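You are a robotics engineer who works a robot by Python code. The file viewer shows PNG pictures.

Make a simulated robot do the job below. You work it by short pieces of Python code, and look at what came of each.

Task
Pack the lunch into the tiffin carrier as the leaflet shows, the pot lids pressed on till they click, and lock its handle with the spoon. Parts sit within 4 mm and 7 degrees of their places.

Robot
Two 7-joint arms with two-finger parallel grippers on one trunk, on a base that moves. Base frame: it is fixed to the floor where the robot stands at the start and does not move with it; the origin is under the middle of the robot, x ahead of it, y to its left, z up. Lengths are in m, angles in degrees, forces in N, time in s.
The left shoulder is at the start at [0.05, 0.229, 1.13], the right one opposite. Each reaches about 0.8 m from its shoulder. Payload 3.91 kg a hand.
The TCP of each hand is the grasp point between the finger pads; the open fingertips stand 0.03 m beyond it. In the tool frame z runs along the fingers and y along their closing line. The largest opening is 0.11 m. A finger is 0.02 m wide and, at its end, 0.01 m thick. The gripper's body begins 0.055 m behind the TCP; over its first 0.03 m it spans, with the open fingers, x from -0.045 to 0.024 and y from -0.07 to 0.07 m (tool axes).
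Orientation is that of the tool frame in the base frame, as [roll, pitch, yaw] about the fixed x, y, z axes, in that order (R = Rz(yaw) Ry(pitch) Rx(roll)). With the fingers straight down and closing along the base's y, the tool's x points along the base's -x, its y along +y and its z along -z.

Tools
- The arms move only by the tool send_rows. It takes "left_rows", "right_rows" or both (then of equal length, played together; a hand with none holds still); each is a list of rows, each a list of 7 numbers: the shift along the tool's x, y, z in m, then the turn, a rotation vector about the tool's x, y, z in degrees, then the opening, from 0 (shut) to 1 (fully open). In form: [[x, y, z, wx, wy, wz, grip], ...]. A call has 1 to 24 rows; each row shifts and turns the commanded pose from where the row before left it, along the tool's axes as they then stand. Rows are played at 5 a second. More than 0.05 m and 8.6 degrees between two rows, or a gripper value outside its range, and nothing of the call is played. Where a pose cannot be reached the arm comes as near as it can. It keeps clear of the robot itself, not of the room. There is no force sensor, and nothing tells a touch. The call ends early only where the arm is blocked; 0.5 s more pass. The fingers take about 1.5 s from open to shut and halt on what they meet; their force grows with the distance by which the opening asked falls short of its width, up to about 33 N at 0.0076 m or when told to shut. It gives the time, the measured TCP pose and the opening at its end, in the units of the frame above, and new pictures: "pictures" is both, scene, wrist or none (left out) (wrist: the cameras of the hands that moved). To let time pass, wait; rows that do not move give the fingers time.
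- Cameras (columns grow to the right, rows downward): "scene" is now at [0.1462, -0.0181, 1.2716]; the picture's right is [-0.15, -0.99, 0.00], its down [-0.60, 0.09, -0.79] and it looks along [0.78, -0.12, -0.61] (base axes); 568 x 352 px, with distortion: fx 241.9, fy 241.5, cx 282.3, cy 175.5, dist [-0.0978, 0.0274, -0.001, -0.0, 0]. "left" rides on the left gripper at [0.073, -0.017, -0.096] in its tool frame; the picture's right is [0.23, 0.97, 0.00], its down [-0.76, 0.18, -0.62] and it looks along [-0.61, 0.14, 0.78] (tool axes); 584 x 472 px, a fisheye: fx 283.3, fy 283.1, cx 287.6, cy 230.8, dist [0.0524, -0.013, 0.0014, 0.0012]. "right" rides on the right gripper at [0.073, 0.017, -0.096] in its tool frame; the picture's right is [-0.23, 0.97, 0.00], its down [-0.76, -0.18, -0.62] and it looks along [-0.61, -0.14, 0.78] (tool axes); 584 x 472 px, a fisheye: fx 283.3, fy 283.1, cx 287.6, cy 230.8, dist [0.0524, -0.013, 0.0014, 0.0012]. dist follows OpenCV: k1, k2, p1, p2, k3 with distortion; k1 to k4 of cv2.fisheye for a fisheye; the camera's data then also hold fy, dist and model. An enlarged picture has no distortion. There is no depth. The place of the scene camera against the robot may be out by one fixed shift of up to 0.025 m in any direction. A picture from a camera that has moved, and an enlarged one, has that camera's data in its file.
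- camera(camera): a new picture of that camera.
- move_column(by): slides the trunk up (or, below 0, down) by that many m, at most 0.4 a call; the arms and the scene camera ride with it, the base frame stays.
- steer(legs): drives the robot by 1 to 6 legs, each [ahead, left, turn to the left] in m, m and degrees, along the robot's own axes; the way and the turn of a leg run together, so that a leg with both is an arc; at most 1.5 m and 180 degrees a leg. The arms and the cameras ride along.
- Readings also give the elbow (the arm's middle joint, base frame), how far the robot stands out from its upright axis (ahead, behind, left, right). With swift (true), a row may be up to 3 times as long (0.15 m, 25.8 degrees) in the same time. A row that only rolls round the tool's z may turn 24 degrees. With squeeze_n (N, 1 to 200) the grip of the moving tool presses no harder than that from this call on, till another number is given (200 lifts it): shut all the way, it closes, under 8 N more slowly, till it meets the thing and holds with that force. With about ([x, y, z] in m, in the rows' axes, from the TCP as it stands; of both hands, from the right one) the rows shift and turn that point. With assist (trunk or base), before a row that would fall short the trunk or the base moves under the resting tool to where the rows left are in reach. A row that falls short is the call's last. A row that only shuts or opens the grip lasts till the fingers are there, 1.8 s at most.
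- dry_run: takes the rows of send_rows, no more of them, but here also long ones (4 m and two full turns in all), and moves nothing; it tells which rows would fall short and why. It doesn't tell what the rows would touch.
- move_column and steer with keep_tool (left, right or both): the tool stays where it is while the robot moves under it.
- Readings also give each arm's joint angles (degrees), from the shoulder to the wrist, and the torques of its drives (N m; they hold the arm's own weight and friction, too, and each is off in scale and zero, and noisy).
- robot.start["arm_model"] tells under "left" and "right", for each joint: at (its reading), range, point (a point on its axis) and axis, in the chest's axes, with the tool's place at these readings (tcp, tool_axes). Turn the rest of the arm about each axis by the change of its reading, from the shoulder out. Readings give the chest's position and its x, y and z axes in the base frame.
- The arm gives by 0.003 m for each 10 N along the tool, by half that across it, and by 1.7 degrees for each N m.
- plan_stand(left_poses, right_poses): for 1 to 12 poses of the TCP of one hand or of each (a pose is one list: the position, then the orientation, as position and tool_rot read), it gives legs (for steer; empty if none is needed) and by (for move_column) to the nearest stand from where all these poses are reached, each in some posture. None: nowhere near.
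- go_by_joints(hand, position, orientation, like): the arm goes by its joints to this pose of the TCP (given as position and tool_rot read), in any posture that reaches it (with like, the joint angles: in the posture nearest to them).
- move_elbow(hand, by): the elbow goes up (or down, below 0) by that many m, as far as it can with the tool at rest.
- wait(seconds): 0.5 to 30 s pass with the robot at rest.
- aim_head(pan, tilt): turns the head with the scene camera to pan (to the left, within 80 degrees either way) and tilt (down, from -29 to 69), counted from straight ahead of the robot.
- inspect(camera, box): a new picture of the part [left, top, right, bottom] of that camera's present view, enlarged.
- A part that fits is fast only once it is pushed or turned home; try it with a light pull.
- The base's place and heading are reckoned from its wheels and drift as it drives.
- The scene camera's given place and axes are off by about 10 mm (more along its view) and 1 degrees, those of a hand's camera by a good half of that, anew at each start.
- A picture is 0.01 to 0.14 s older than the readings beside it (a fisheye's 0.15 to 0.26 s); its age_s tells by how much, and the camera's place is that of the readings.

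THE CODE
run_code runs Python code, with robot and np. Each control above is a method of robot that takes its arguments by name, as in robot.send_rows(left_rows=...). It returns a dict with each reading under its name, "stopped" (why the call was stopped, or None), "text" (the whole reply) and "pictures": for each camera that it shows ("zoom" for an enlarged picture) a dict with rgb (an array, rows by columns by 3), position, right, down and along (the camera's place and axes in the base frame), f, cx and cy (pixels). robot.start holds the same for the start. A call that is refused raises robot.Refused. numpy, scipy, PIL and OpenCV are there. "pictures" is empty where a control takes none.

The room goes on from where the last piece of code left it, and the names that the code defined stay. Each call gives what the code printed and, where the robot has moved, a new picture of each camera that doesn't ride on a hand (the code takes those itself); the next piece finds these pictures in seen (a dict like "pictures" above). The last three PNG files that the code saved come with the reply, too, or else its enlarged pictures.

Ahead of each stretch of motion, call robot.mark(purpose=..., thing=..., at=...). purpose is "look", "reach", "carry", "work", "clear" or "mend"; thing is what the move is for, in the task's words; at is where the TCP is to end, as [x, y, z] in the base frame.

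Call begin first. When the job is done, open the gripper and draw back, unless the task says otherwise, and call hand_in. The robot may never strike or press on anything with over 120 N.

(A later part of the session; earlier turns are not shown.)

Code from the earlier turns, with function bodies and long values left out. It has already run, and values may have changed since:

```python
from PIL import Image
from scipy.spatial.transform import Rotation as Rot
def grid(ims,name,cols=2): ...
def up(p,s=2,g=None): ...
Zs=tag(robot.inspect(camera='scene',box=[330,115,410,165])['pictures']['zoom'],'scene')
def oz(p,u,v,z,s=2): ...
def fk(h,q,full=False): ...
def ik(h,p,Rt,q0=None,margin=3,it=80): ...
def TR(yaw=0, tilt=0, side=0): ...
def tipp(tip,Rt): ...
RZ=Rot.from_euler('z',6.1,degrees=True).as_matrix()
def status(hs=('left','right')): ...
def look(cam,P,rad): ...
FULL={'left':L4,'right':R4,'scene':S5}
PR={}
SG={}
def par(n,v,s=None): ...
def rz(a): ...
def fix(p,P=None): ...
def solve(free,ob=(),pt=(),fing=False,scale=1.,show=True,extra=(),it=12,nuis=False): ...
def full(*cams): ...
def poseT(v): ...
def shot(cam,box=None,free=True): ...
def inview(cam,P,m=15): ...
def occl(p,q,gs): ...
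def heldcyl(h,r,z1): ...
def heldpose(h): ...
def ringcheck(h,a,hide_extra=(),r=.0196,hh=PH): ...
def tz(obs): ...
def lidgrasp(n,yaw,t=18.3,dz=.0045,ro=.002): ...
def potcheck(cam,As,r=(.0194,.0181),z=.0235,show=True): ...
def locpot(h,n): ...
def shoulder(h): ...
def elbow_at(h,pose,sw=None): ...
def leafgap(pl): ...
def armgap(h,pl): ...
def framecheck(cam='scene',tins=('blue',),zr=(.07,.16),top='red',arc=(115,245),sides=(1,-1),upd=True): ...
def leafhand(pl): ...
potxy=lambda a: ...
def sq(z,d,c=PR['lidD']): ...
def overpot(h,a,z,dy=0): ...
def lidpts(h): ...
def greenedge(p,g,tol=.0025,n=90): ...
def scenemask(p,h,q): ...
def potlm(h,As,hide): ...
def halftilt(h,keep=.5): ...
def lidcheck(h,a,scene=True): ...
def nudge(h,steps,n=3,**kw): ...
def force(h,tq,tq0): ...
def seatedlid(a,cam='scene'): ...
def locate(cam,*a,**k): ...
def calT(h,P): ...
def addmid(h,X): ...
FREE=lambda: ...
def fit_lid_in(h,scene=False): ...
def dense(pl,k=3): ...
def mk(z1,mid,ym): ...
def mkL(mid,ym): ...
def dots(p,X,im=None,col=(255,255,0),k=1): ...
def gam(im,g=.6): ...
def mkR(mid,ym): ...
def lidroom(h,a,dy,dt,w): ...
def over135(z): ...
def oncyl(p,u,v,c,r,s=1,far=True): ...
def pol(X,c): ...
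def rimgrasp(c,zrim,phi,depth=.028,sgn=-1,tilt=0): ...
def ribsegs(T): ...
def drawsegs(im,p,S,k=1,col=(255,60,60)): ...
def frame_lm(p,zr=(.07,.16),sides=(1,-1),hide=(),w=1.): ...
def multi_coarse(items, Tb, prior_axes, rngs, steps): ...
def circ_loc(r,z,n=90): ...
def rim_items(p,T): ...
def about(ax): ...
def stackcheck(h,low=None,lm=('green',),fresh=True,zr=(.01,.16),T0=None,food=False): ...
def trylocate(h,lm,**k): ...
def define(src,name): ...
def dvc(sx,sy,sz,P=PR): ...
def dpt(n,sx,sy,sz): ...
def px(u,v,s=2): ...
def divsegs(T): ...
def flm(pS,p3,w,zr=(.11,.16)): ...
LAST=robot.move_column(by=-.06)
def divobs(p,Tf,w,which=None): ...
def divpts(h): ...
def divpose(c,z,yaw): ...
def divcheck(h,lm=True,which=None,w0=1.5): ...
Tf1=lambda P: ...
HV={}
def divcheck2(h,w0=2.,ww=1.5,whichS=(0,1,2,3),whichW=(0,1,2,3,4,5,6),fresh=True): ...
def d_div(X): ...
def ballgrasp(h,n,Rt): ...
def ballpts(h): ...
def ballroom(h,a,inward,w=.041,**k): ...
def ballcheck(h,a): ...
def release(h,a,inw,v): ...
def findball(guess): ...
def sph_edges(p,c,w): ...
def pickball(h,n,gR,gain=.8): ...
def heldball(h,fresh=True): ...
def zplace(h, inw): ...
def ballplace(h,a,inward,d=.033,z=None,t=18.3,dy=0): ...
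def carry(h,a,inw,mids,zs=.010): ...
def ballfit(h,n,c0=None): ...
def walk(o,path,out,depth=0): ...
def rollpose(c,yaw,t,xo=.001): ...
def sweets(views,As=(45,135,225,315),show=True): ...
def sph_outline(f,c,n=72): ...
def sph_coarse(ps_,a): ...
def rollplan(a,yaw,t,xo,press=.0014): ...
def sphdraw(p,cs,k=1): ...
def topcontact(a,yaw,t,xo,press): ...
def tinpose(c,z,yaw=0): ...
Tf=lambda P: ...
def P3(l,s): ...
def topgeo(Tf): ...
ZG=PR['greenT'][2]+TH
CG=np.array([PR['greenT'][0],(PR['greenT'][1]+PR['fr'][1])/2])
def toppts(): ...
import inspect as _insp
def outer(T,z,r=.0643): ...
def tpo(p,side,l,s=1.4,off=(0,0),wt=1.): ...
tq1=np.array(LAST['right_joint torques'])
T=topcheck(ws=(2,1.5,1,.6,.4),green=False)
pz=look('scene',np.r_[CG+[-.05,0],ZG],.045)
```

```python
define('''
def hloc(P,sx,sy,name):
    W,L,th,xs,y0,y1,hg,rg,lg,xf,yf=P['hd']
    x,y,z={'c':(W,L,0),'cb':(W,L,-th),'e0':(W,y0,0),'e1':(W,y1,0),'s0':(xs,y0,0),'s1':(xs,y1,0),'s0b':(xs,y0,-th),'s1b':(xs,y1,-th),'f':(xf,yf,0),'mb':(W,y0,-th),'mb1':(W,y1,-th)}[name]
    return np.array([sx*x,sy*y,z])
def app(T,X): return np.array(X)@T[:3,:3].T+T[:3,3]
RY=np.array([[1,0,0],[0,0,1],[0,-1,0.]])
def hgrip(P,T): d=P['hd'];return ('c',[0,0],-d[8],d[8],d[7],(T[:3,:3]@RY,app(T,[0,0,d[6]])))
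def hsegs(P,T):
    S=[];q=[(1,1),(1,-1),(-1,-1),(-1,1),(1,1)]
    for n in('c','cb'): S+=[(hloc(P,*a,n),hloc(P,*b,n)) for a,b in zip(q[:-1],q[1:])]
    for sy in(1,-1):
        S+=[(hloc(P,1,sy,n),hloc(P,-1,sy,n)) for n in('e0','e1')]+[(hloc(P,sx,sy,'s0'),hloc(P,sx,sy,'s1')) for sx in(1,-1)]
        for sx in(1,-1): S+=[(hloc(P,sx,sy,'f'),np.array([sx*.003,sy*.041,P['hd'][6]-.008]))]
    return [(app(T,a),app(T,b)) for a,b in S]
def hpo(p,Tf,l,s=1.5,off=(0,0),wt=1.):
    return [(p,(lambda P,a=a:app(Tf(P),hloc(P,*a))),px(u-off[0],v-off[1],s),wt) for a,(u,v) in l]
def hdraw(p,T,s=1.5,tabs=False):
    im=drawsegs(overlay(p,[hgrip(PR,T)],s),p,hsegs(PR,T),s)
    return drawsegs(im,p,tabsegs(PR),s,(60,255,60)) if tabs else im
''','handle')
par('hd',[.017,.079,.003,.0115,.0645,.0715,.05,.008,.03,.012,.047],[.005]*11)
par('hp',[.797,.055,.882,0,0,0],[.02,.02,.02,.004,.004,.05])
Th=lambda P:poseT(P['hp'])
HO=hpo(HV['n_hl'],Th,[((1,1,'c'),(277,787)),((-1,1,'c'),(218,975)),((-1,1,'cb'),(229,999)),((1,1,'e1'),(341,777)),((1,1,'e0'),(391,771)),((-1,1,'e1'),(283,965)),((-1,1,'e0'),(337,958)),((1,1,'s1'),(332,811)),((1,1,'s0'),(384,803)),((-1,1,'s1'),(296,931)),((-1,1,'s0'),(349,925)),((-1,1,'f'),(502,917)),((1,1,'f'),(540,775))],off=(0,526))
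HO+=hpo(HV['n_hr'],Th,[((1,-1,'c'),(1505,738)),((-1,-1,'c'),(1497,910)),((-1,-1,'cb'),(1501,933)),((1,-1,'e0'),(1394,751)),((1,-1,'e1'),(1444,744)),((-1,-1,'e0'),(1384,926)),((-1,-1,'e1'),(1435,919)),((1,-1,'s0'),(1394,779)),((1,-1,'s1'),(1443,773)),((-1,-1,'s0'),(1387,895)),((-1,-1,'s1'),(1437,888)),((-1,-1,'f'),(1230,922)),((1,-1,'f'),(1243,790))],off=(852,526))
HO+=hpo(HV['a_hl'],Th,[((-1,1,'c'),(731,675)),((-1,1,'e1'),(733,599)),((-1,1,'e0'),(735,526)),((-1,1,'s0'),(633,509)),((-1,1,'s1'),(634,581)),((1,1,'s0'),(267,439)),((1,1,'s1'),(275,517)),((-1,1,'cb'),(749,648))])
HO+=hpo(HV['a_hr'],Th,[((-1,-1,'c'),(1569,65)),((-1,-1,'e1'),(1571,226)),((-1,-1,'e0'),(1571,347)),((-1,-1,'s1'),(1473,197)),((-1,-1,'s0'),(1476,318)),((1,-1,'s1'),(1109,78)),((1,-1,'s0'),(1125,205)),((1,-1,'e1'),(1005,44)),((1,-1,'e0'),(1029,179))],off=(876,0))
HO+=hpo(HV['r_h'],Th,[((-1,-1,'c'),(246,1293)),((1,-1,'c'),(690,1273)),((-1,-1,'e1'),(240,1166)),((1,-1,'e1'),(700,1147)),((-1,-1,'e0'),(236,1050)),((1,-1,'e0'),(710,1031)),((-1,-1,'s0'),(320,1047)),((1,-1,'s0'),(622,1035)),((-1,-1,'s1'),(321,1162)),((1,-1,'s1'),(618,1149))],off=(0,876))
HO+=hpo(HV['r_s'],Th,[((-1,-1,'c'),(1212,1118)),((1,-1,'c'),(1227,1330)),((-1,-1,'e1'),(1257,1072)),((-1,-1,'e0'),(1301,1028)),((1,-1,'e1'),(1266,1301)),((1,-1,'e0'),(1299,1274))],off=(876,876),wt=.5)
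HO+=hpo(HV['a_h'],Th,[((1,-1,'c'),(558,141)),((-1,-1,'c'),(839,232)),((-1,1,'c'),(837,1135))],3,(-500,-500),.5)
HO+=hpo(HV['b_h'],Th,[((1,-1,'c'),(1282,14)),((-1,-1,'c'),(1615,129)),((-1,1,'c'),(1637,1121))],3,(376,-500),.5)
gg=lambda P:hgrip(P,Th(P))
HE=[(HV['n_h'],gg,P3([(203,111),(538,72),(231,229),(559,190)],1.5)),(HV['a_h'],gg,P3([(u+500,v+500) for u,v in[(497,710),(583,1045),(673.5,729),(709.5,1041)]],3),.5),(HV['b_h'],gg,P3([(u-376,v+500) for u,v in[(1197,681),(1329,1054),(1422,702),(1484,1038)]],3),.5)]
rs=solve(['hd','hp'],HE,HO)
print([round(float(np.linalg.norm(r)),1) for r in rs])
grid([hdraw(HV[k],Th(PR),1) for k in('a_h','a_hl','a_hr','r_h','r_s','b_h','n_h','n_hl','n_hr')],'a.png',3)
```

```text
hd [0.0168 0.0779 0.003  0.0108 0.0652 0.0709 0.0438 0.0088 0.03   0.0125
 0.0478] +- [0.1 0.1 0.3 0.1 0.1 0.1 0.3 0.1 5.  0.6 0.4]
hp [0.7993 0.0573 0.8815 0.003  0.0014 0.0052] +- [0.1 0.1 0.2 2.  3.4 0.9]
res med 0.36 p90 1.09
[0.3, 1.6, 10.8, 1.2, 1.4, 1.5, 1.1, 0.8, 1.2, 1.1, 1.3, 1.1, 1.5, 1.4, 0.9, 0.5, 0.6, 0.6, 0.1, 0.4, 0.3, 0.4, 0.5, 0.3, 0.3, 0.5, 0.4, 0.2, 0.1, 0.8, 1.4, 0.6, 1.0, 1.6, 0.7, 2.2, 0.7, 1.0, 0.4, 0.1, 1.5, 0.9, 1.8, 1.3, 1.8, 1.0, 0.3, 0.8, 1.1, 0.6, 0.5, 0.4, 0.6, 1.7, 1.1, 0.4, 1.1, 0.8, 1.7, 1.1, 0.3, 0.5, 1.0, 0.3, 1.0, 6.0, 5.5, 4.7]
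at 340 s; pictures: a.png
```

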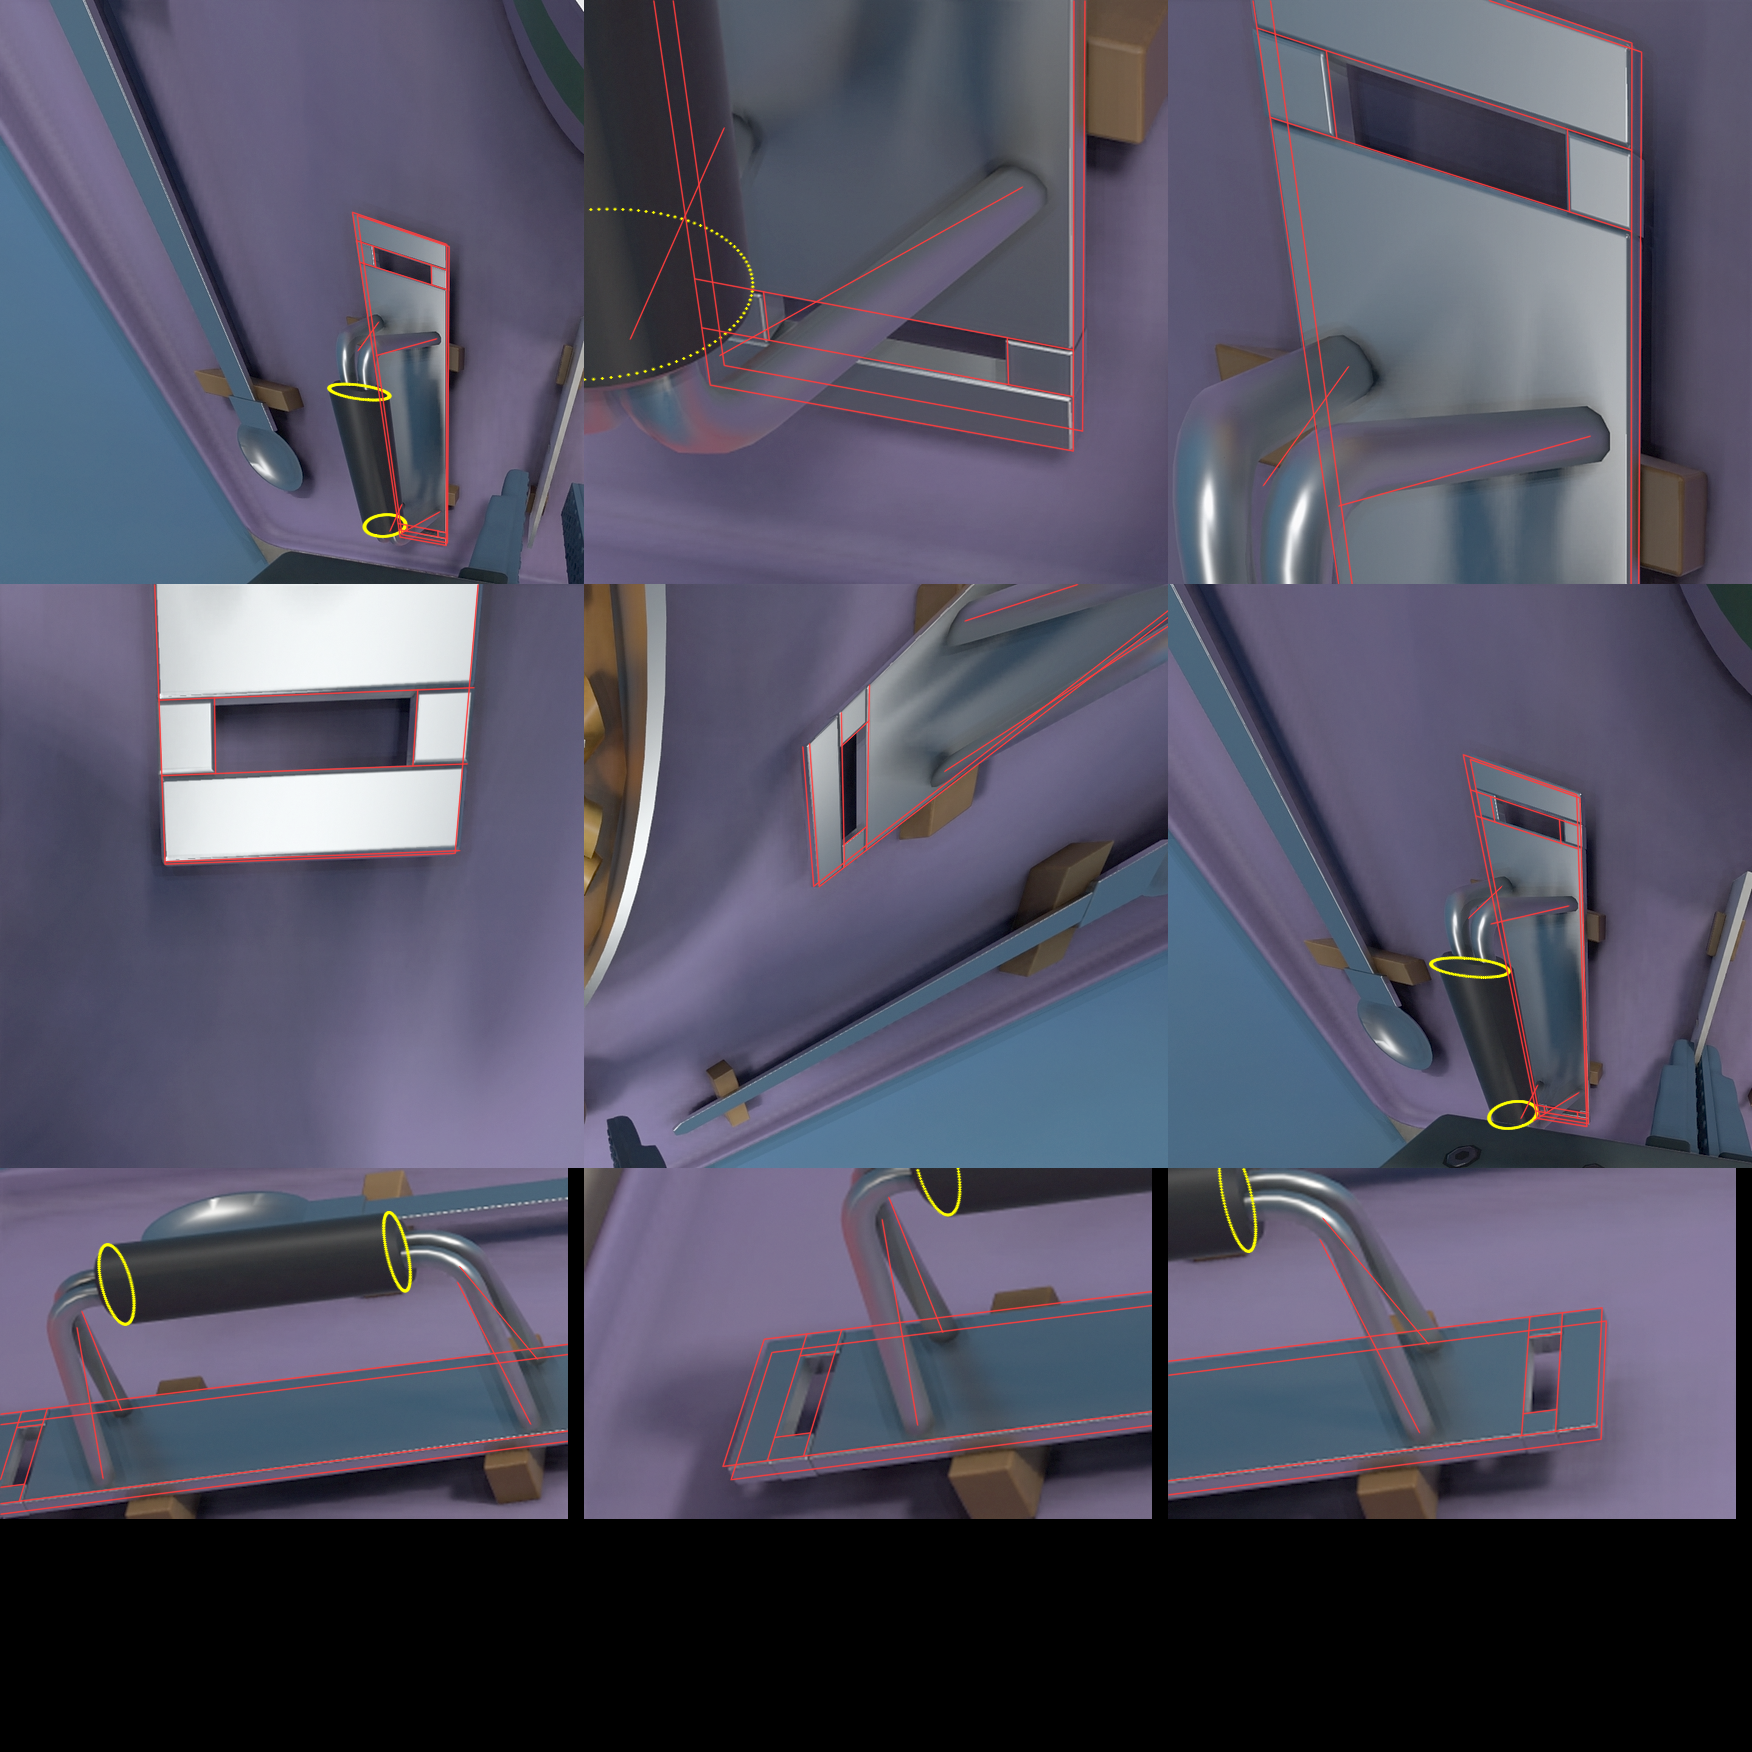

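```python
define('''
def sloc(P,sx,name):
    ws,th,Ls,lt,wt,wn,ln,yb,a,b,c,zb=P['sp']
    x,y,z={'tip':(wt,-Ls,0),'tipb':(wt,-Ls,-th),'knee':(ws,-Ls+lt,0),'kneeb':(ws,-Ls+lt,-th),'j':(ws,0,0),'jb':(ws,0,-th),'n0':(wn,0,0),'n0b':(wn,0,-th),'n1':(wn,ln,0),'n1b':(wn,ln,-th)}[name]
    return np.array([sx*x,y,z])
def bowl(P,n=40):
    ws,th,Ls,lt,wt,wn,ln,yb,a,b,c,zb=P['sp'];u=np.linspace(0,2*np.pi,n+1);return np.stack([b*np.cos(u),yb+a*np.sin(u),zb+0*u],1)
def ssegs(P,T,bot=True):
    S=[]
    for b in(['','b'] if bot else ['']):
        ch=['tip','knee','j','n0','n1']
        for sx in(1,-1): S+=[(sloc(P,sx,u+b),sloc(P,sx,v+b)) for u,v in zip(ch[:-1],ch[1:])]
        S+=[(sloc(P,1,'tip'+b),sloc(P,-1,'tip'+b))]
    B=bowl(P);S+=list(zip(B[:-1],B[1:]))
    return [(app(T,a),app(T,b)) for a,b in S]
def spo(p,Tf,l,s=1.5,off=(0,0),wt=1.):
    return [(p,(lambda P,a=a:app(Tf(P),sloc(P,*a))),px(u-off[0],v-off[1],s),wt) for a,(u,v) in l]
def sline(Tf,sx,b=''): return lambda P:('l',app(Tf(P),sloc(P,sx,'knee'+b)),app(Tf(P),sloc(P,sx,'j'+b)))
def b_bowl(p,Tf,q,wt=1.):
    def fn(P):
        ws,th,Ls,lt,wt_,wn,ln,yb,a,b,c,zb=P['sp'];T=Tf(P);o,d=rays(fix(p,P),q);sc=np.array([b,a,c])
        o2=((o-T[:3,3])@T[:3,:3]-[0,yb,zb])/sc;d2=(d@T[:3,:3])/sc;d2/=np.linalg.norm(d2,axis=1)[:,None]
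        m=o2-(d2@o2)[:,None]*d2;r=np.linalg.norm(m,axis=1)
        return wt*(r-1)/np.linalg.norm(m/r[:,None]/sc,axis=1)/np.linalg.norm(o-T[:3,3])*1000
    return fn
def sdraw(p,T,s=1.5,tabs=False):
    im=drawsegs(up(p,s,.7),p,ssegs(PR,T),s)
    return drawsegs(im,p,tabsegs(PR),s,(60,255,60)) if tabs else im
''','spoon')
par('sp',[.005,.003,.15,.006,.002,.0075,.016,.034,.02,.013,.003,-.0015],[.003,.002,.02,.003,.002,.003,.005,.005,.005,.005,.001,.001])
par('sq',[.883,.05,.882,0,0,0],[.02,.02,.02,.004,.004,.05])
Ts=lambda P:poseT(P['sq'])
SO=spo(HV['tip2'],Ts,[((-1,'tip'),(1246,1002)),((1,'tip'),(1263,1031)),((-1,'knee'),(1293,953)),((1,'knee'),(1331,1016)),((-1,'tipb'),(1237,991))],1,(1168,584))
SO+=spo(HV['tip3'],Ts,[((-1,'tip'),(57,1575)),((1,'tip'),(74,1601)),((-1,'knee'),(107,1535)),((1,'knee'),(143,1587)),((-1,'tipb'),(48,1560))],1,(0,1168))
SO+=spo(HV['n_st'],Ts,[((-1,'tip'),(1431,1323)),((1,'tip'),(1428,1306)),((-1,'knee'),(1392,1338)),((1,'knee'),(1387,1298))],1.5,(852,1052))
SO+=spo(HV['n_sb'],Ts,[((1,'n0'),(541,1286)),((1,'j'),(546,1299))],1.5,(0,1052))
SO+=spo(HV['a_h'],Ts,[((1,'n0'),(187,685)),((-1,'n0'),(287,708)),((-1,'j'),(268,704)),((-1,'n1'),(328,792))],3,(-500,-500),.5)
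SO+=spo(HV['r_s'],Ts,[((-1,'j'),(1636,1339)),((-1,'n0'),(1648,1324)),((1,'n0'),(1617,1392))],1.5,(876,876),.5)
SE=[(HV['tip2'],sline(Ts,-1),P3([(1751-1168,695-584)],1)),(HV['tip2'],sline(Ts,1),P3([(1690-1168,826-584)],1)),(HV['tip3'],sline(Ts,-1),P3([(583,1311-1168)],1)),(HV['tip3'],sline(Ts,1),P3([(505,1423-1168)],1)),
 (HV['n_st'],sline(Ts,-1),P3([(0,1401-1052)],1.5)),(HV['n_st'],sline(Ts,1),P3([(0,1359-1052)],1.5)),(HV['n_sb'],sline(Ts,-1),P3([(612,1333-1052),(852,1303-1052)],1.5)),(HV['n_sb'],sline(Ts,1),P3([(852,1261-1052)],1.5))]
ex=[b_bowl(HV['a_h'],Ts,P3([(u+500,v+500) for u,v in[(212,810),(232,872),(292,940),(370,974),(405,950),(403,895),(367,830)]],3),.5),b_bowl(HV['n_sb'],Ts,P3([(u,v-1052) for u,v in[(87,1372),(130,1322),(220,1288),(320,1277),(400,1287)]],1.5))]
rs=solve(['sp','sq'],SE,SO,extra=ex)
print([round(float(np.linalg.norm(r)),1) for r in rs])
grid([sdraw(HV[k],Ts(PR),1) for k in('a_s','b_s','r_s','tip2','tip3','tip','n_s','n_sb','n_st')],'a.png',3)
```

```text
sp [ 0.005   0.0022  0.1575  0.0059  0.0024  0.0077  0.0147  0.0329  0.0224
  0.0154  0.0031 -0.0001] +- [0.1 0.2 0.4 0.1 0.1 0.3 0.6 0.8 0.9 0.5 0.9 0.4]
sq [ 0.8861  0.059   0.8797 -0.0014 -0.0001  0.0053] +- [0.5 0.3 0.5 3.1 4.  3.5]
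res med 0.36 p90 1.07
[0.5, 0.5, 1.9, 0.6, 0.3, 0.6, 0.3, 0.4, 0.5, 1.2, 0.4, 1.1, 1.0, 0.2, 0.5, 1.4, 1.5, 0.8, 1.0, 1.6, 0.6, 1.0, 0.5, 1.1, 0.2, 0.2, 0.4, 2.1, 1.3, 0.3, 0.5, 2.7, 1.7]
at 340 s; pictures: a.png
```

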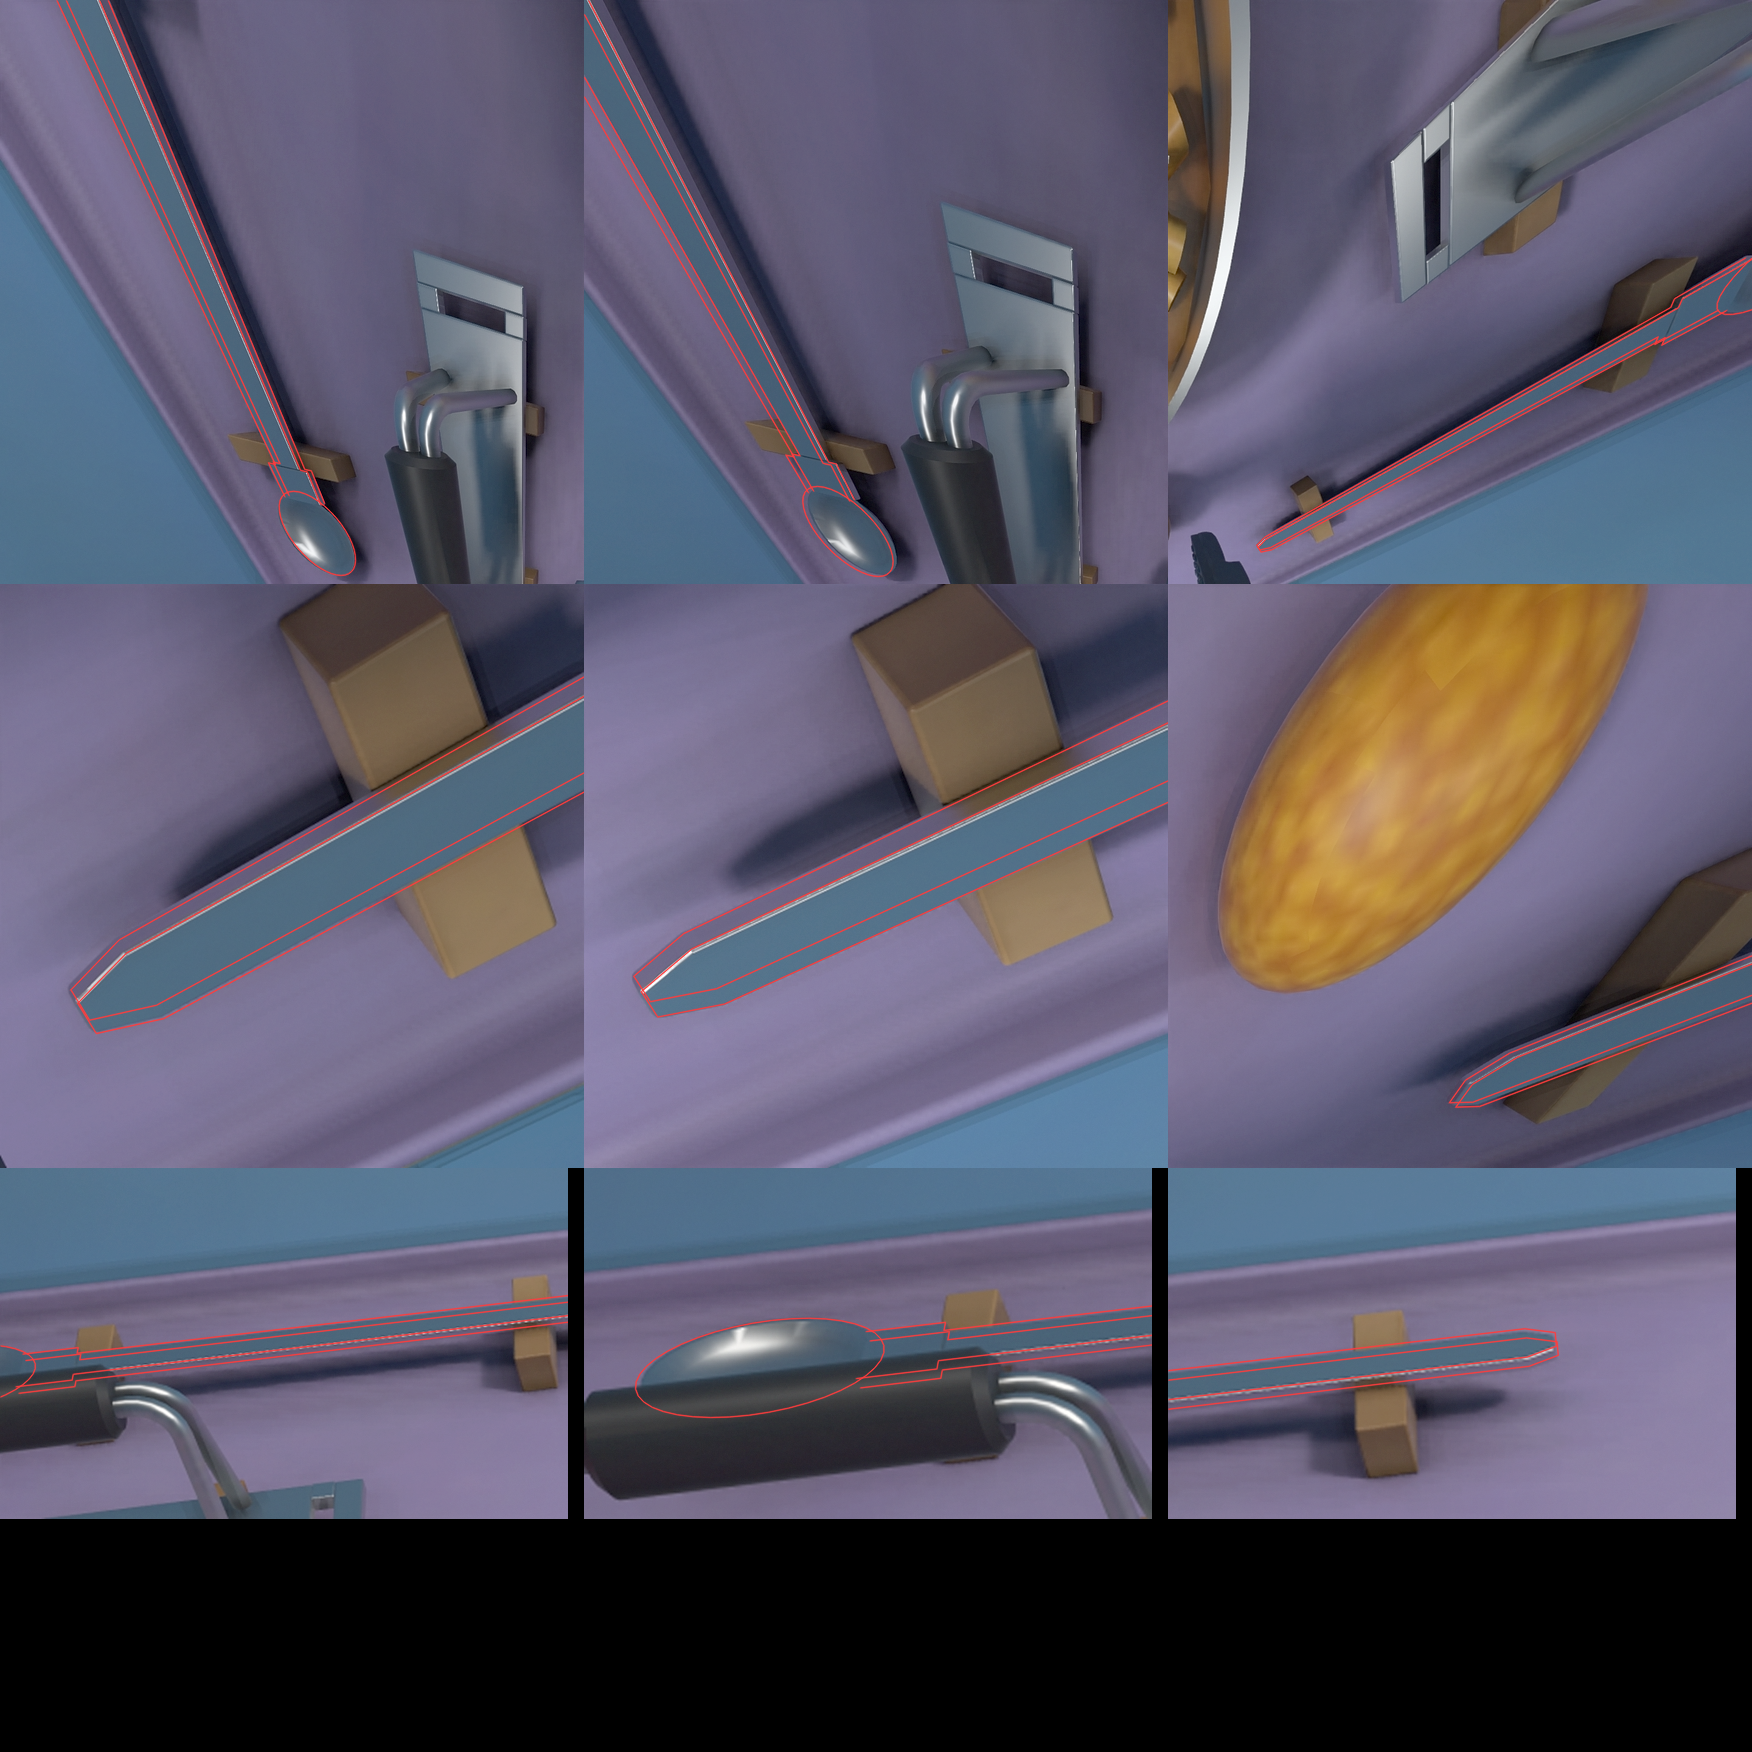

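```python
print(robot.start['text'][:1500])
full('scene','left','right')
grid([up(FULL['right'],1.5,.6),up(FULL['left'],1.5,.6),up(FULL['scene'],1.5,.6)],'a.png',2)
pb=shot('right',[0,0,200,330]);pc=shot('scene',[100,220,568,352])
grid([up(pb,1.4,.6),up(pc,1.5,.6)],'b.png',2)
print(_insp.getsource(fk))
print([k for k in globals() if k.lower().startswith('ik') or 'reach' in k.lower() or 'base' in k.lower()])
```

```text
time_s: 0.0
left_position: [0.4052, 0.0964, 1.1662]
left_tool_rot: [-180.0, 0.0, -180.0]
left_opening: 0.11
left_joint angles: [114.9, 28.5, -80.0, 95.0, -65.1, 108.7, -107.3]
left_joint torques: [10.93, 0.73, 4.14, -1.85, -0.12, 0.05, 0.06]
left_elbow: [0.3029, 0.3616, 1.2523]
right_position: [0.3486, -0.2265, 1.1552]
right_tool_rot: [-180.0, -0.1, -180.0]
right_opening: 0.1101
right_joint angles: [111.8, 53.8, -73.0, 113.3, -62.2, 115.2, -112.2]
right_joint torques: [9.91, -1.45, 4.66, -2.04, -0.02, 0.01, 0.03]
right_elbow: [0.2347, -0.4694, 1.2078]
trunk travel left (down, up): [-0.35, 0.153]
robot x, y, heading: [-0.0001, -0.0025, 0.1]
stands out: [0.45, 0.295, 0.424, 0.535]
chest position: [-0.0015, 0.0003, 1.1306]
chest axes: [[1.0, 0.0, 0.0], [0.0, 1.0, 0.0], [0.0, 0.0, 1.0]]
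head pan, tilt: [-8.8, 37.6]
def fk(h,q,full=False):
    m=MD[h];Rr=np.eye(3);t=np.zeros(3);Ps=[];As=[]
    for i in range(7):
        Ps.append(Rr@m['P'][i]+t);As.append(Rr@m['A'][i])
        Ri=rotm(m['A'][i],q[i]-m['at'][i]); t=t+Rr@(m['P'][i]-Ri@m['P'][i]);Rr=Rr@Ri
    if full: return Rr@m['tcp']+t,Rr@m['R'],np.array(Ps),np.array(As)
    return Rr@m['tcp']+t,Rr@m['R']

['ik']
at 340 s; pictures: a.png, b.png
```

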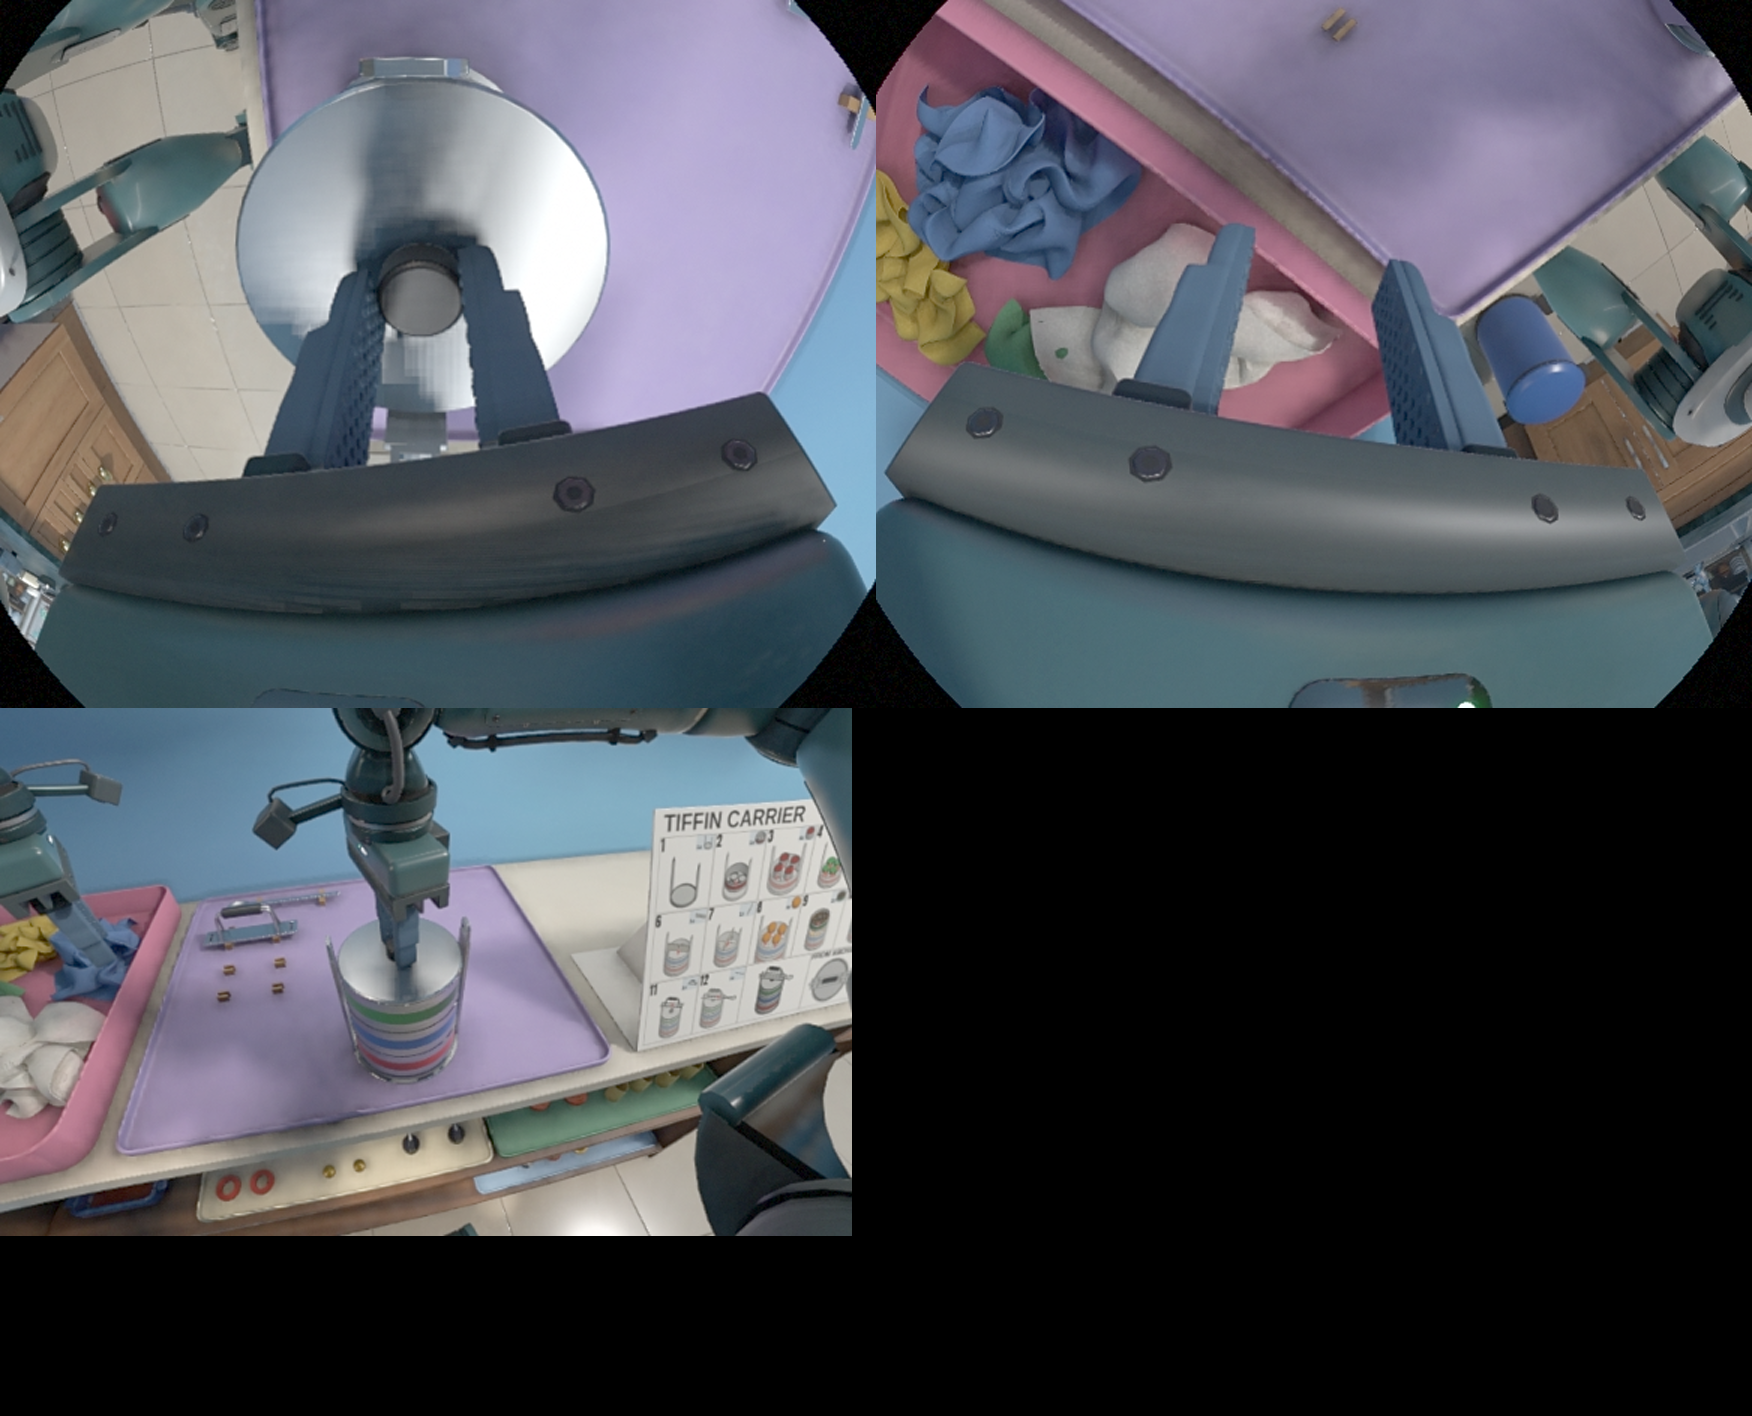

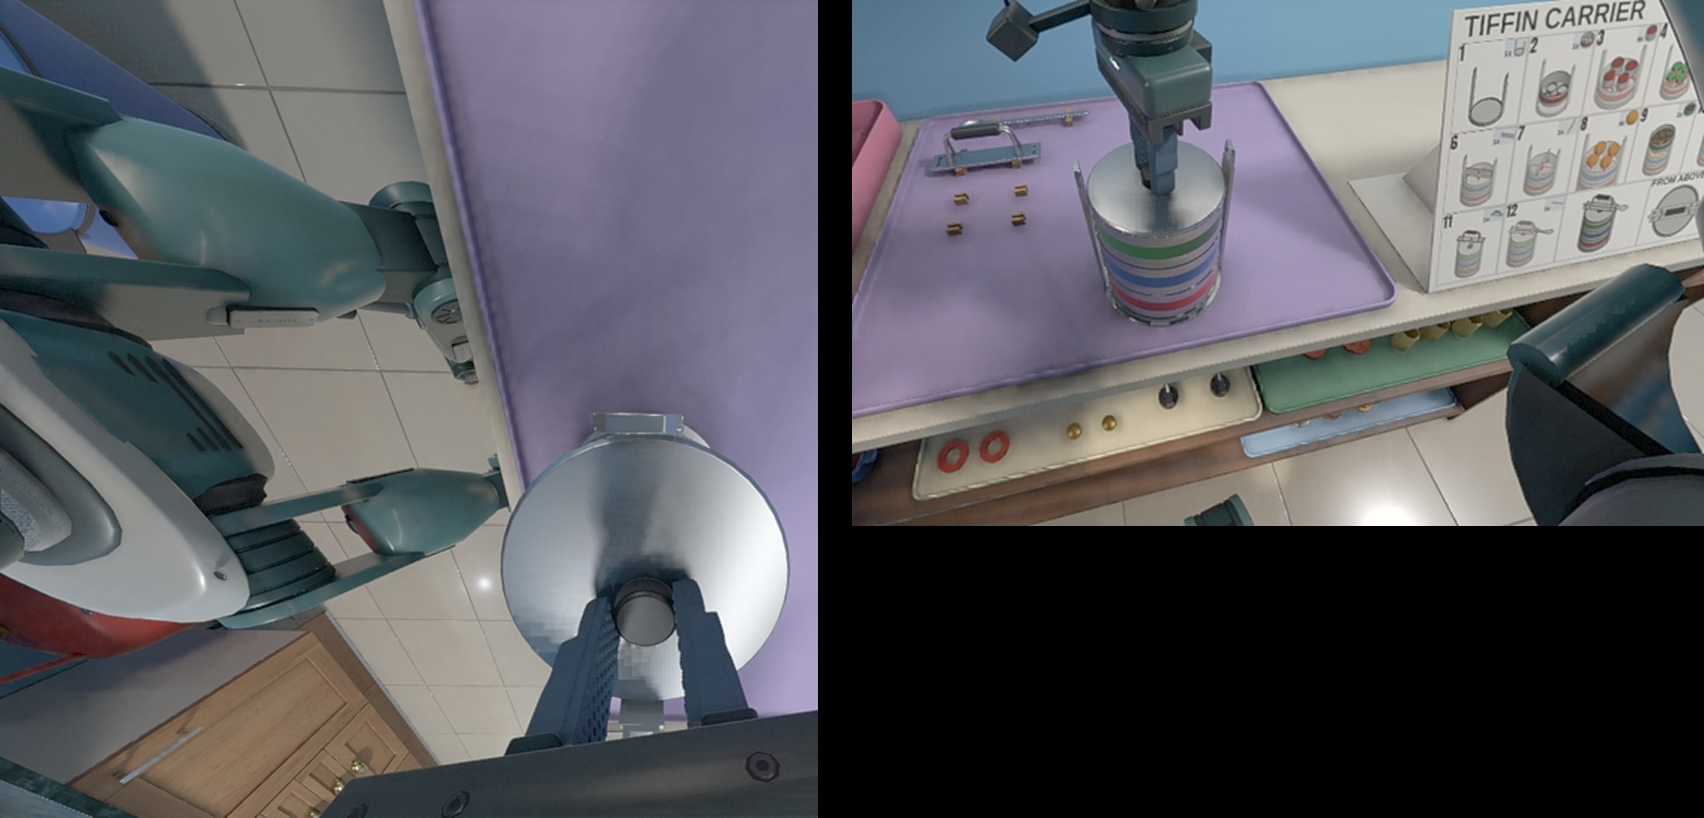

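```python
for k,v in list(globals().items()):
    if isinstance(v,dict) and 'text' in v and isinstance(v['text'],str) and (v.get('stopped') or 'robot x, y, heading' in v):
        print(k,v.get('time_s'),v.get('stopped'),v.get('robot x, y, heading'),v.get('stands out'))
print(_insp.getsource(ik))
def bpose(p,Rr):
    return [float(x) for x in RZ@np.array(p)]+[float(x) for x in Rot.from_matrix(RZ@Rr).as_euler('xyz',degrees=True)]
for yaw,tilt in((90,0),(90,30),(90,-30),(-90,0),(-90,25)):
    Rt=TR(yaw,tilt);ps=[bpose(tipp([.886,.092,.871],Rt),Rt),bpose(tipp([.886,.092,.91],Rt),Rt),bpose(tipp([.551,.1,1.032],Rt),Rt),bpose(tipp([.551,-.064,1.032],Rt),Rt)]
    try: print(yaw,tilt,robot.plan_stand(left_poses=ps)['text'])
    except Exception as e: print(e)
```

```text
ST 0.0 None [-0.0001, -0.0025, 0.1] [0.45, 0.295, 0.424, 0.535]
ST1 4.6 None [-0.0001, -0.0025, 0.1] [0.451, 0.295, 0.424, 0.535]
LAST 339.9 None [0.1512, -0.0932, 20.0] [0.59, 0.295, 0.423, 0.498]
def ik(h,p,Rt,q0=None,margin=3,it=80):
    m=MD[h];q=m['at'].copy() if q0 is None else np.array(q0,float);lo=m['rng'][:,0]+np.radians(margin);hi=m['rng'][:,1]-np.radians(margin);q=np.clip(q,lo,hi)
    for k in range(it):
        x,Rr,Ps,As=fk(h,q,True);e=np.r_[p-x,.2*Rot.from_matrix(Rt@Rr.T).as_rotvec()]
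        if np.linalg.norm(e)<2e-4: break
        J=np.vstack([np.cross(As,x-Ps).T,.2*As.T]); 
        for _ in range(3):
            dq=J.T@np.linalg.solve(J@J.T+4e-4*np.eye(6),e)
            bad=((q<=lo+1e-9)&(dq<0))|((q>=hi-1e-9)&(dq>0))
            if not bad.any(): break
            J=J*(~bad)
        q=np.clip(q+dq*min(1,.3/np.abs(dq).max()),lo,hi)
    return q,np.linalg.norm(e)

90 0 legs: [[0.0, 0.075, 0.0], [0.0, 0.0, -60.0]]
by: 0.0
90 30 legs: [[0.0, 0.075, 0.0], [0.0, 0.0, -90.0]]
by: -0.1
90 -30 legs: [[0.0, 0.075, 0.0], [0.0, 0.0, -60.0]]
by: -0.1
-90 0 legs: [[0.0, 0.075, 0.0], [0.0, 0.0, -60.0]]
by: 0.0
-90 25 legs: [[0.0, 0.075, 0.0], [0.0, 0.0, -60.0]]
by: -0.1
at 340 s; pictures: scene
```

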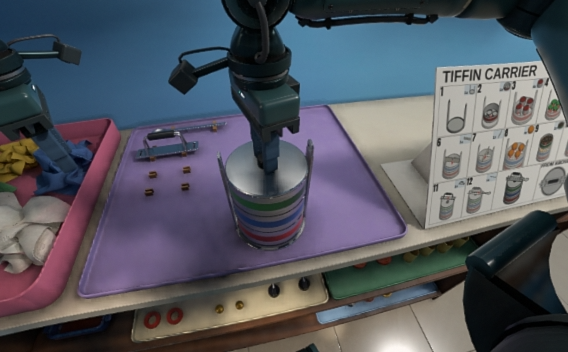

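```python
c0=np.array([.140,-.109]);Q=rz(np.radians(13.9))[:2,:2]
for nm,p,s,l in(('Lfoot tip',pb,1.4,[(470,383),(447,312),(405,185)]),('Rfoot',pb,1.4,[(494,458)]),('Rfoot scene',pc,1.5,[(1235-852,495),(1187-852,518),(1252-852,520)]),('cab',pc,1.5,[(1040-852,524),(1250-852,475),(1460-852,418)])):
    for u,v in l:
        print(nm,[(z,np.round(oz(p,u,v,z,s)[:2],3).tolist(),np.round((oz(p,u,v,z,s)[:2]-c0)@Q,3).tolist()) for z in(0,.08,.16)])
pd=shot('right',[95,0,190,75]);pe=shot('scene',[200,280,440,352]);pf=shot('left',[400,60,584,310])
grid([up(pd,1.4,.6),up(pe,1.5,.5),up(pf,1.4,.6)],'a.png',2)
```

```text
Lfoot tip [(0, [0.043, -0.045], [-0.079, 0.085]), (0.08, [0.079, -0.049], [-0.045, 0.073]), (0.16, [0.115, -0.053], [-0.011, 0.061])]
Lfoot tip [(0, [0.031, 0.089], [-0.058, 0.218]), (0.08, [0.068, 0.076], [-0.025, 0.197]), (0.16, [0.105, 0.063], [0.007, 0.175])]
Lfoot tip [(0, [0.014, 0.274], [-0.031, 0.402]), (0.08, [0.051, 0.248], [-0.0, 0.368]), (0.16, [0.089, 0.222], [0.03, 0.333])]
Rfoot [(0, [0.057, -0.223], [-0.108, -0.091]), (0.08, [0.092, -0.215], [-0.072, -0.091]), (0.16, [0.127, -0.206], [-0.036, -0.091])]
Rfoot scene [(0, [0.412, -0.303], [0.217, -0.254]), (0.08, [0.404, -0.293], [0.212, -0.242]), (0.16, [0.396, -0.282], [0.207, -0.23])]
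Rfoot scene [(0, [0.392, -0.172], [0.229, -0.122]), (0.08, [0.385, -0.17], [0.223, -0.118]), (0.16, [0.378, -0.168], [0.217, -0.114])]
Rfoot scene [(0, [0.355, -0.33], [0.155, -0.266]), (0.08, [0.35, -0.318], [0.154, -0.253]), (0.16, [0.346, -0.306], [0.153, -0.24])]
cab [(0, [0.454, 0.187], [0.376, 0.211]), (0.08, [0.444, 0.166], [0.361, 0.194]), (0.16, [0.433, 0.146], [0.346, 0.177])]
cab [(0, [0.445, -0.355], [0.237, -0.312]), (0.08, [0.435, -0.341], [0.231, -0.296]), (0.16, [0.425, -0.327], [0.224, -0.28])]
cab [(0, [0.453, -0.993], [0.092, -0.933]), (0.08, [0.443, -0.939], [0.095, -0.878]), (0.16, [0.432, -0.885], [0.097, -0.824])]
at 340 s; pictures: a.png
```

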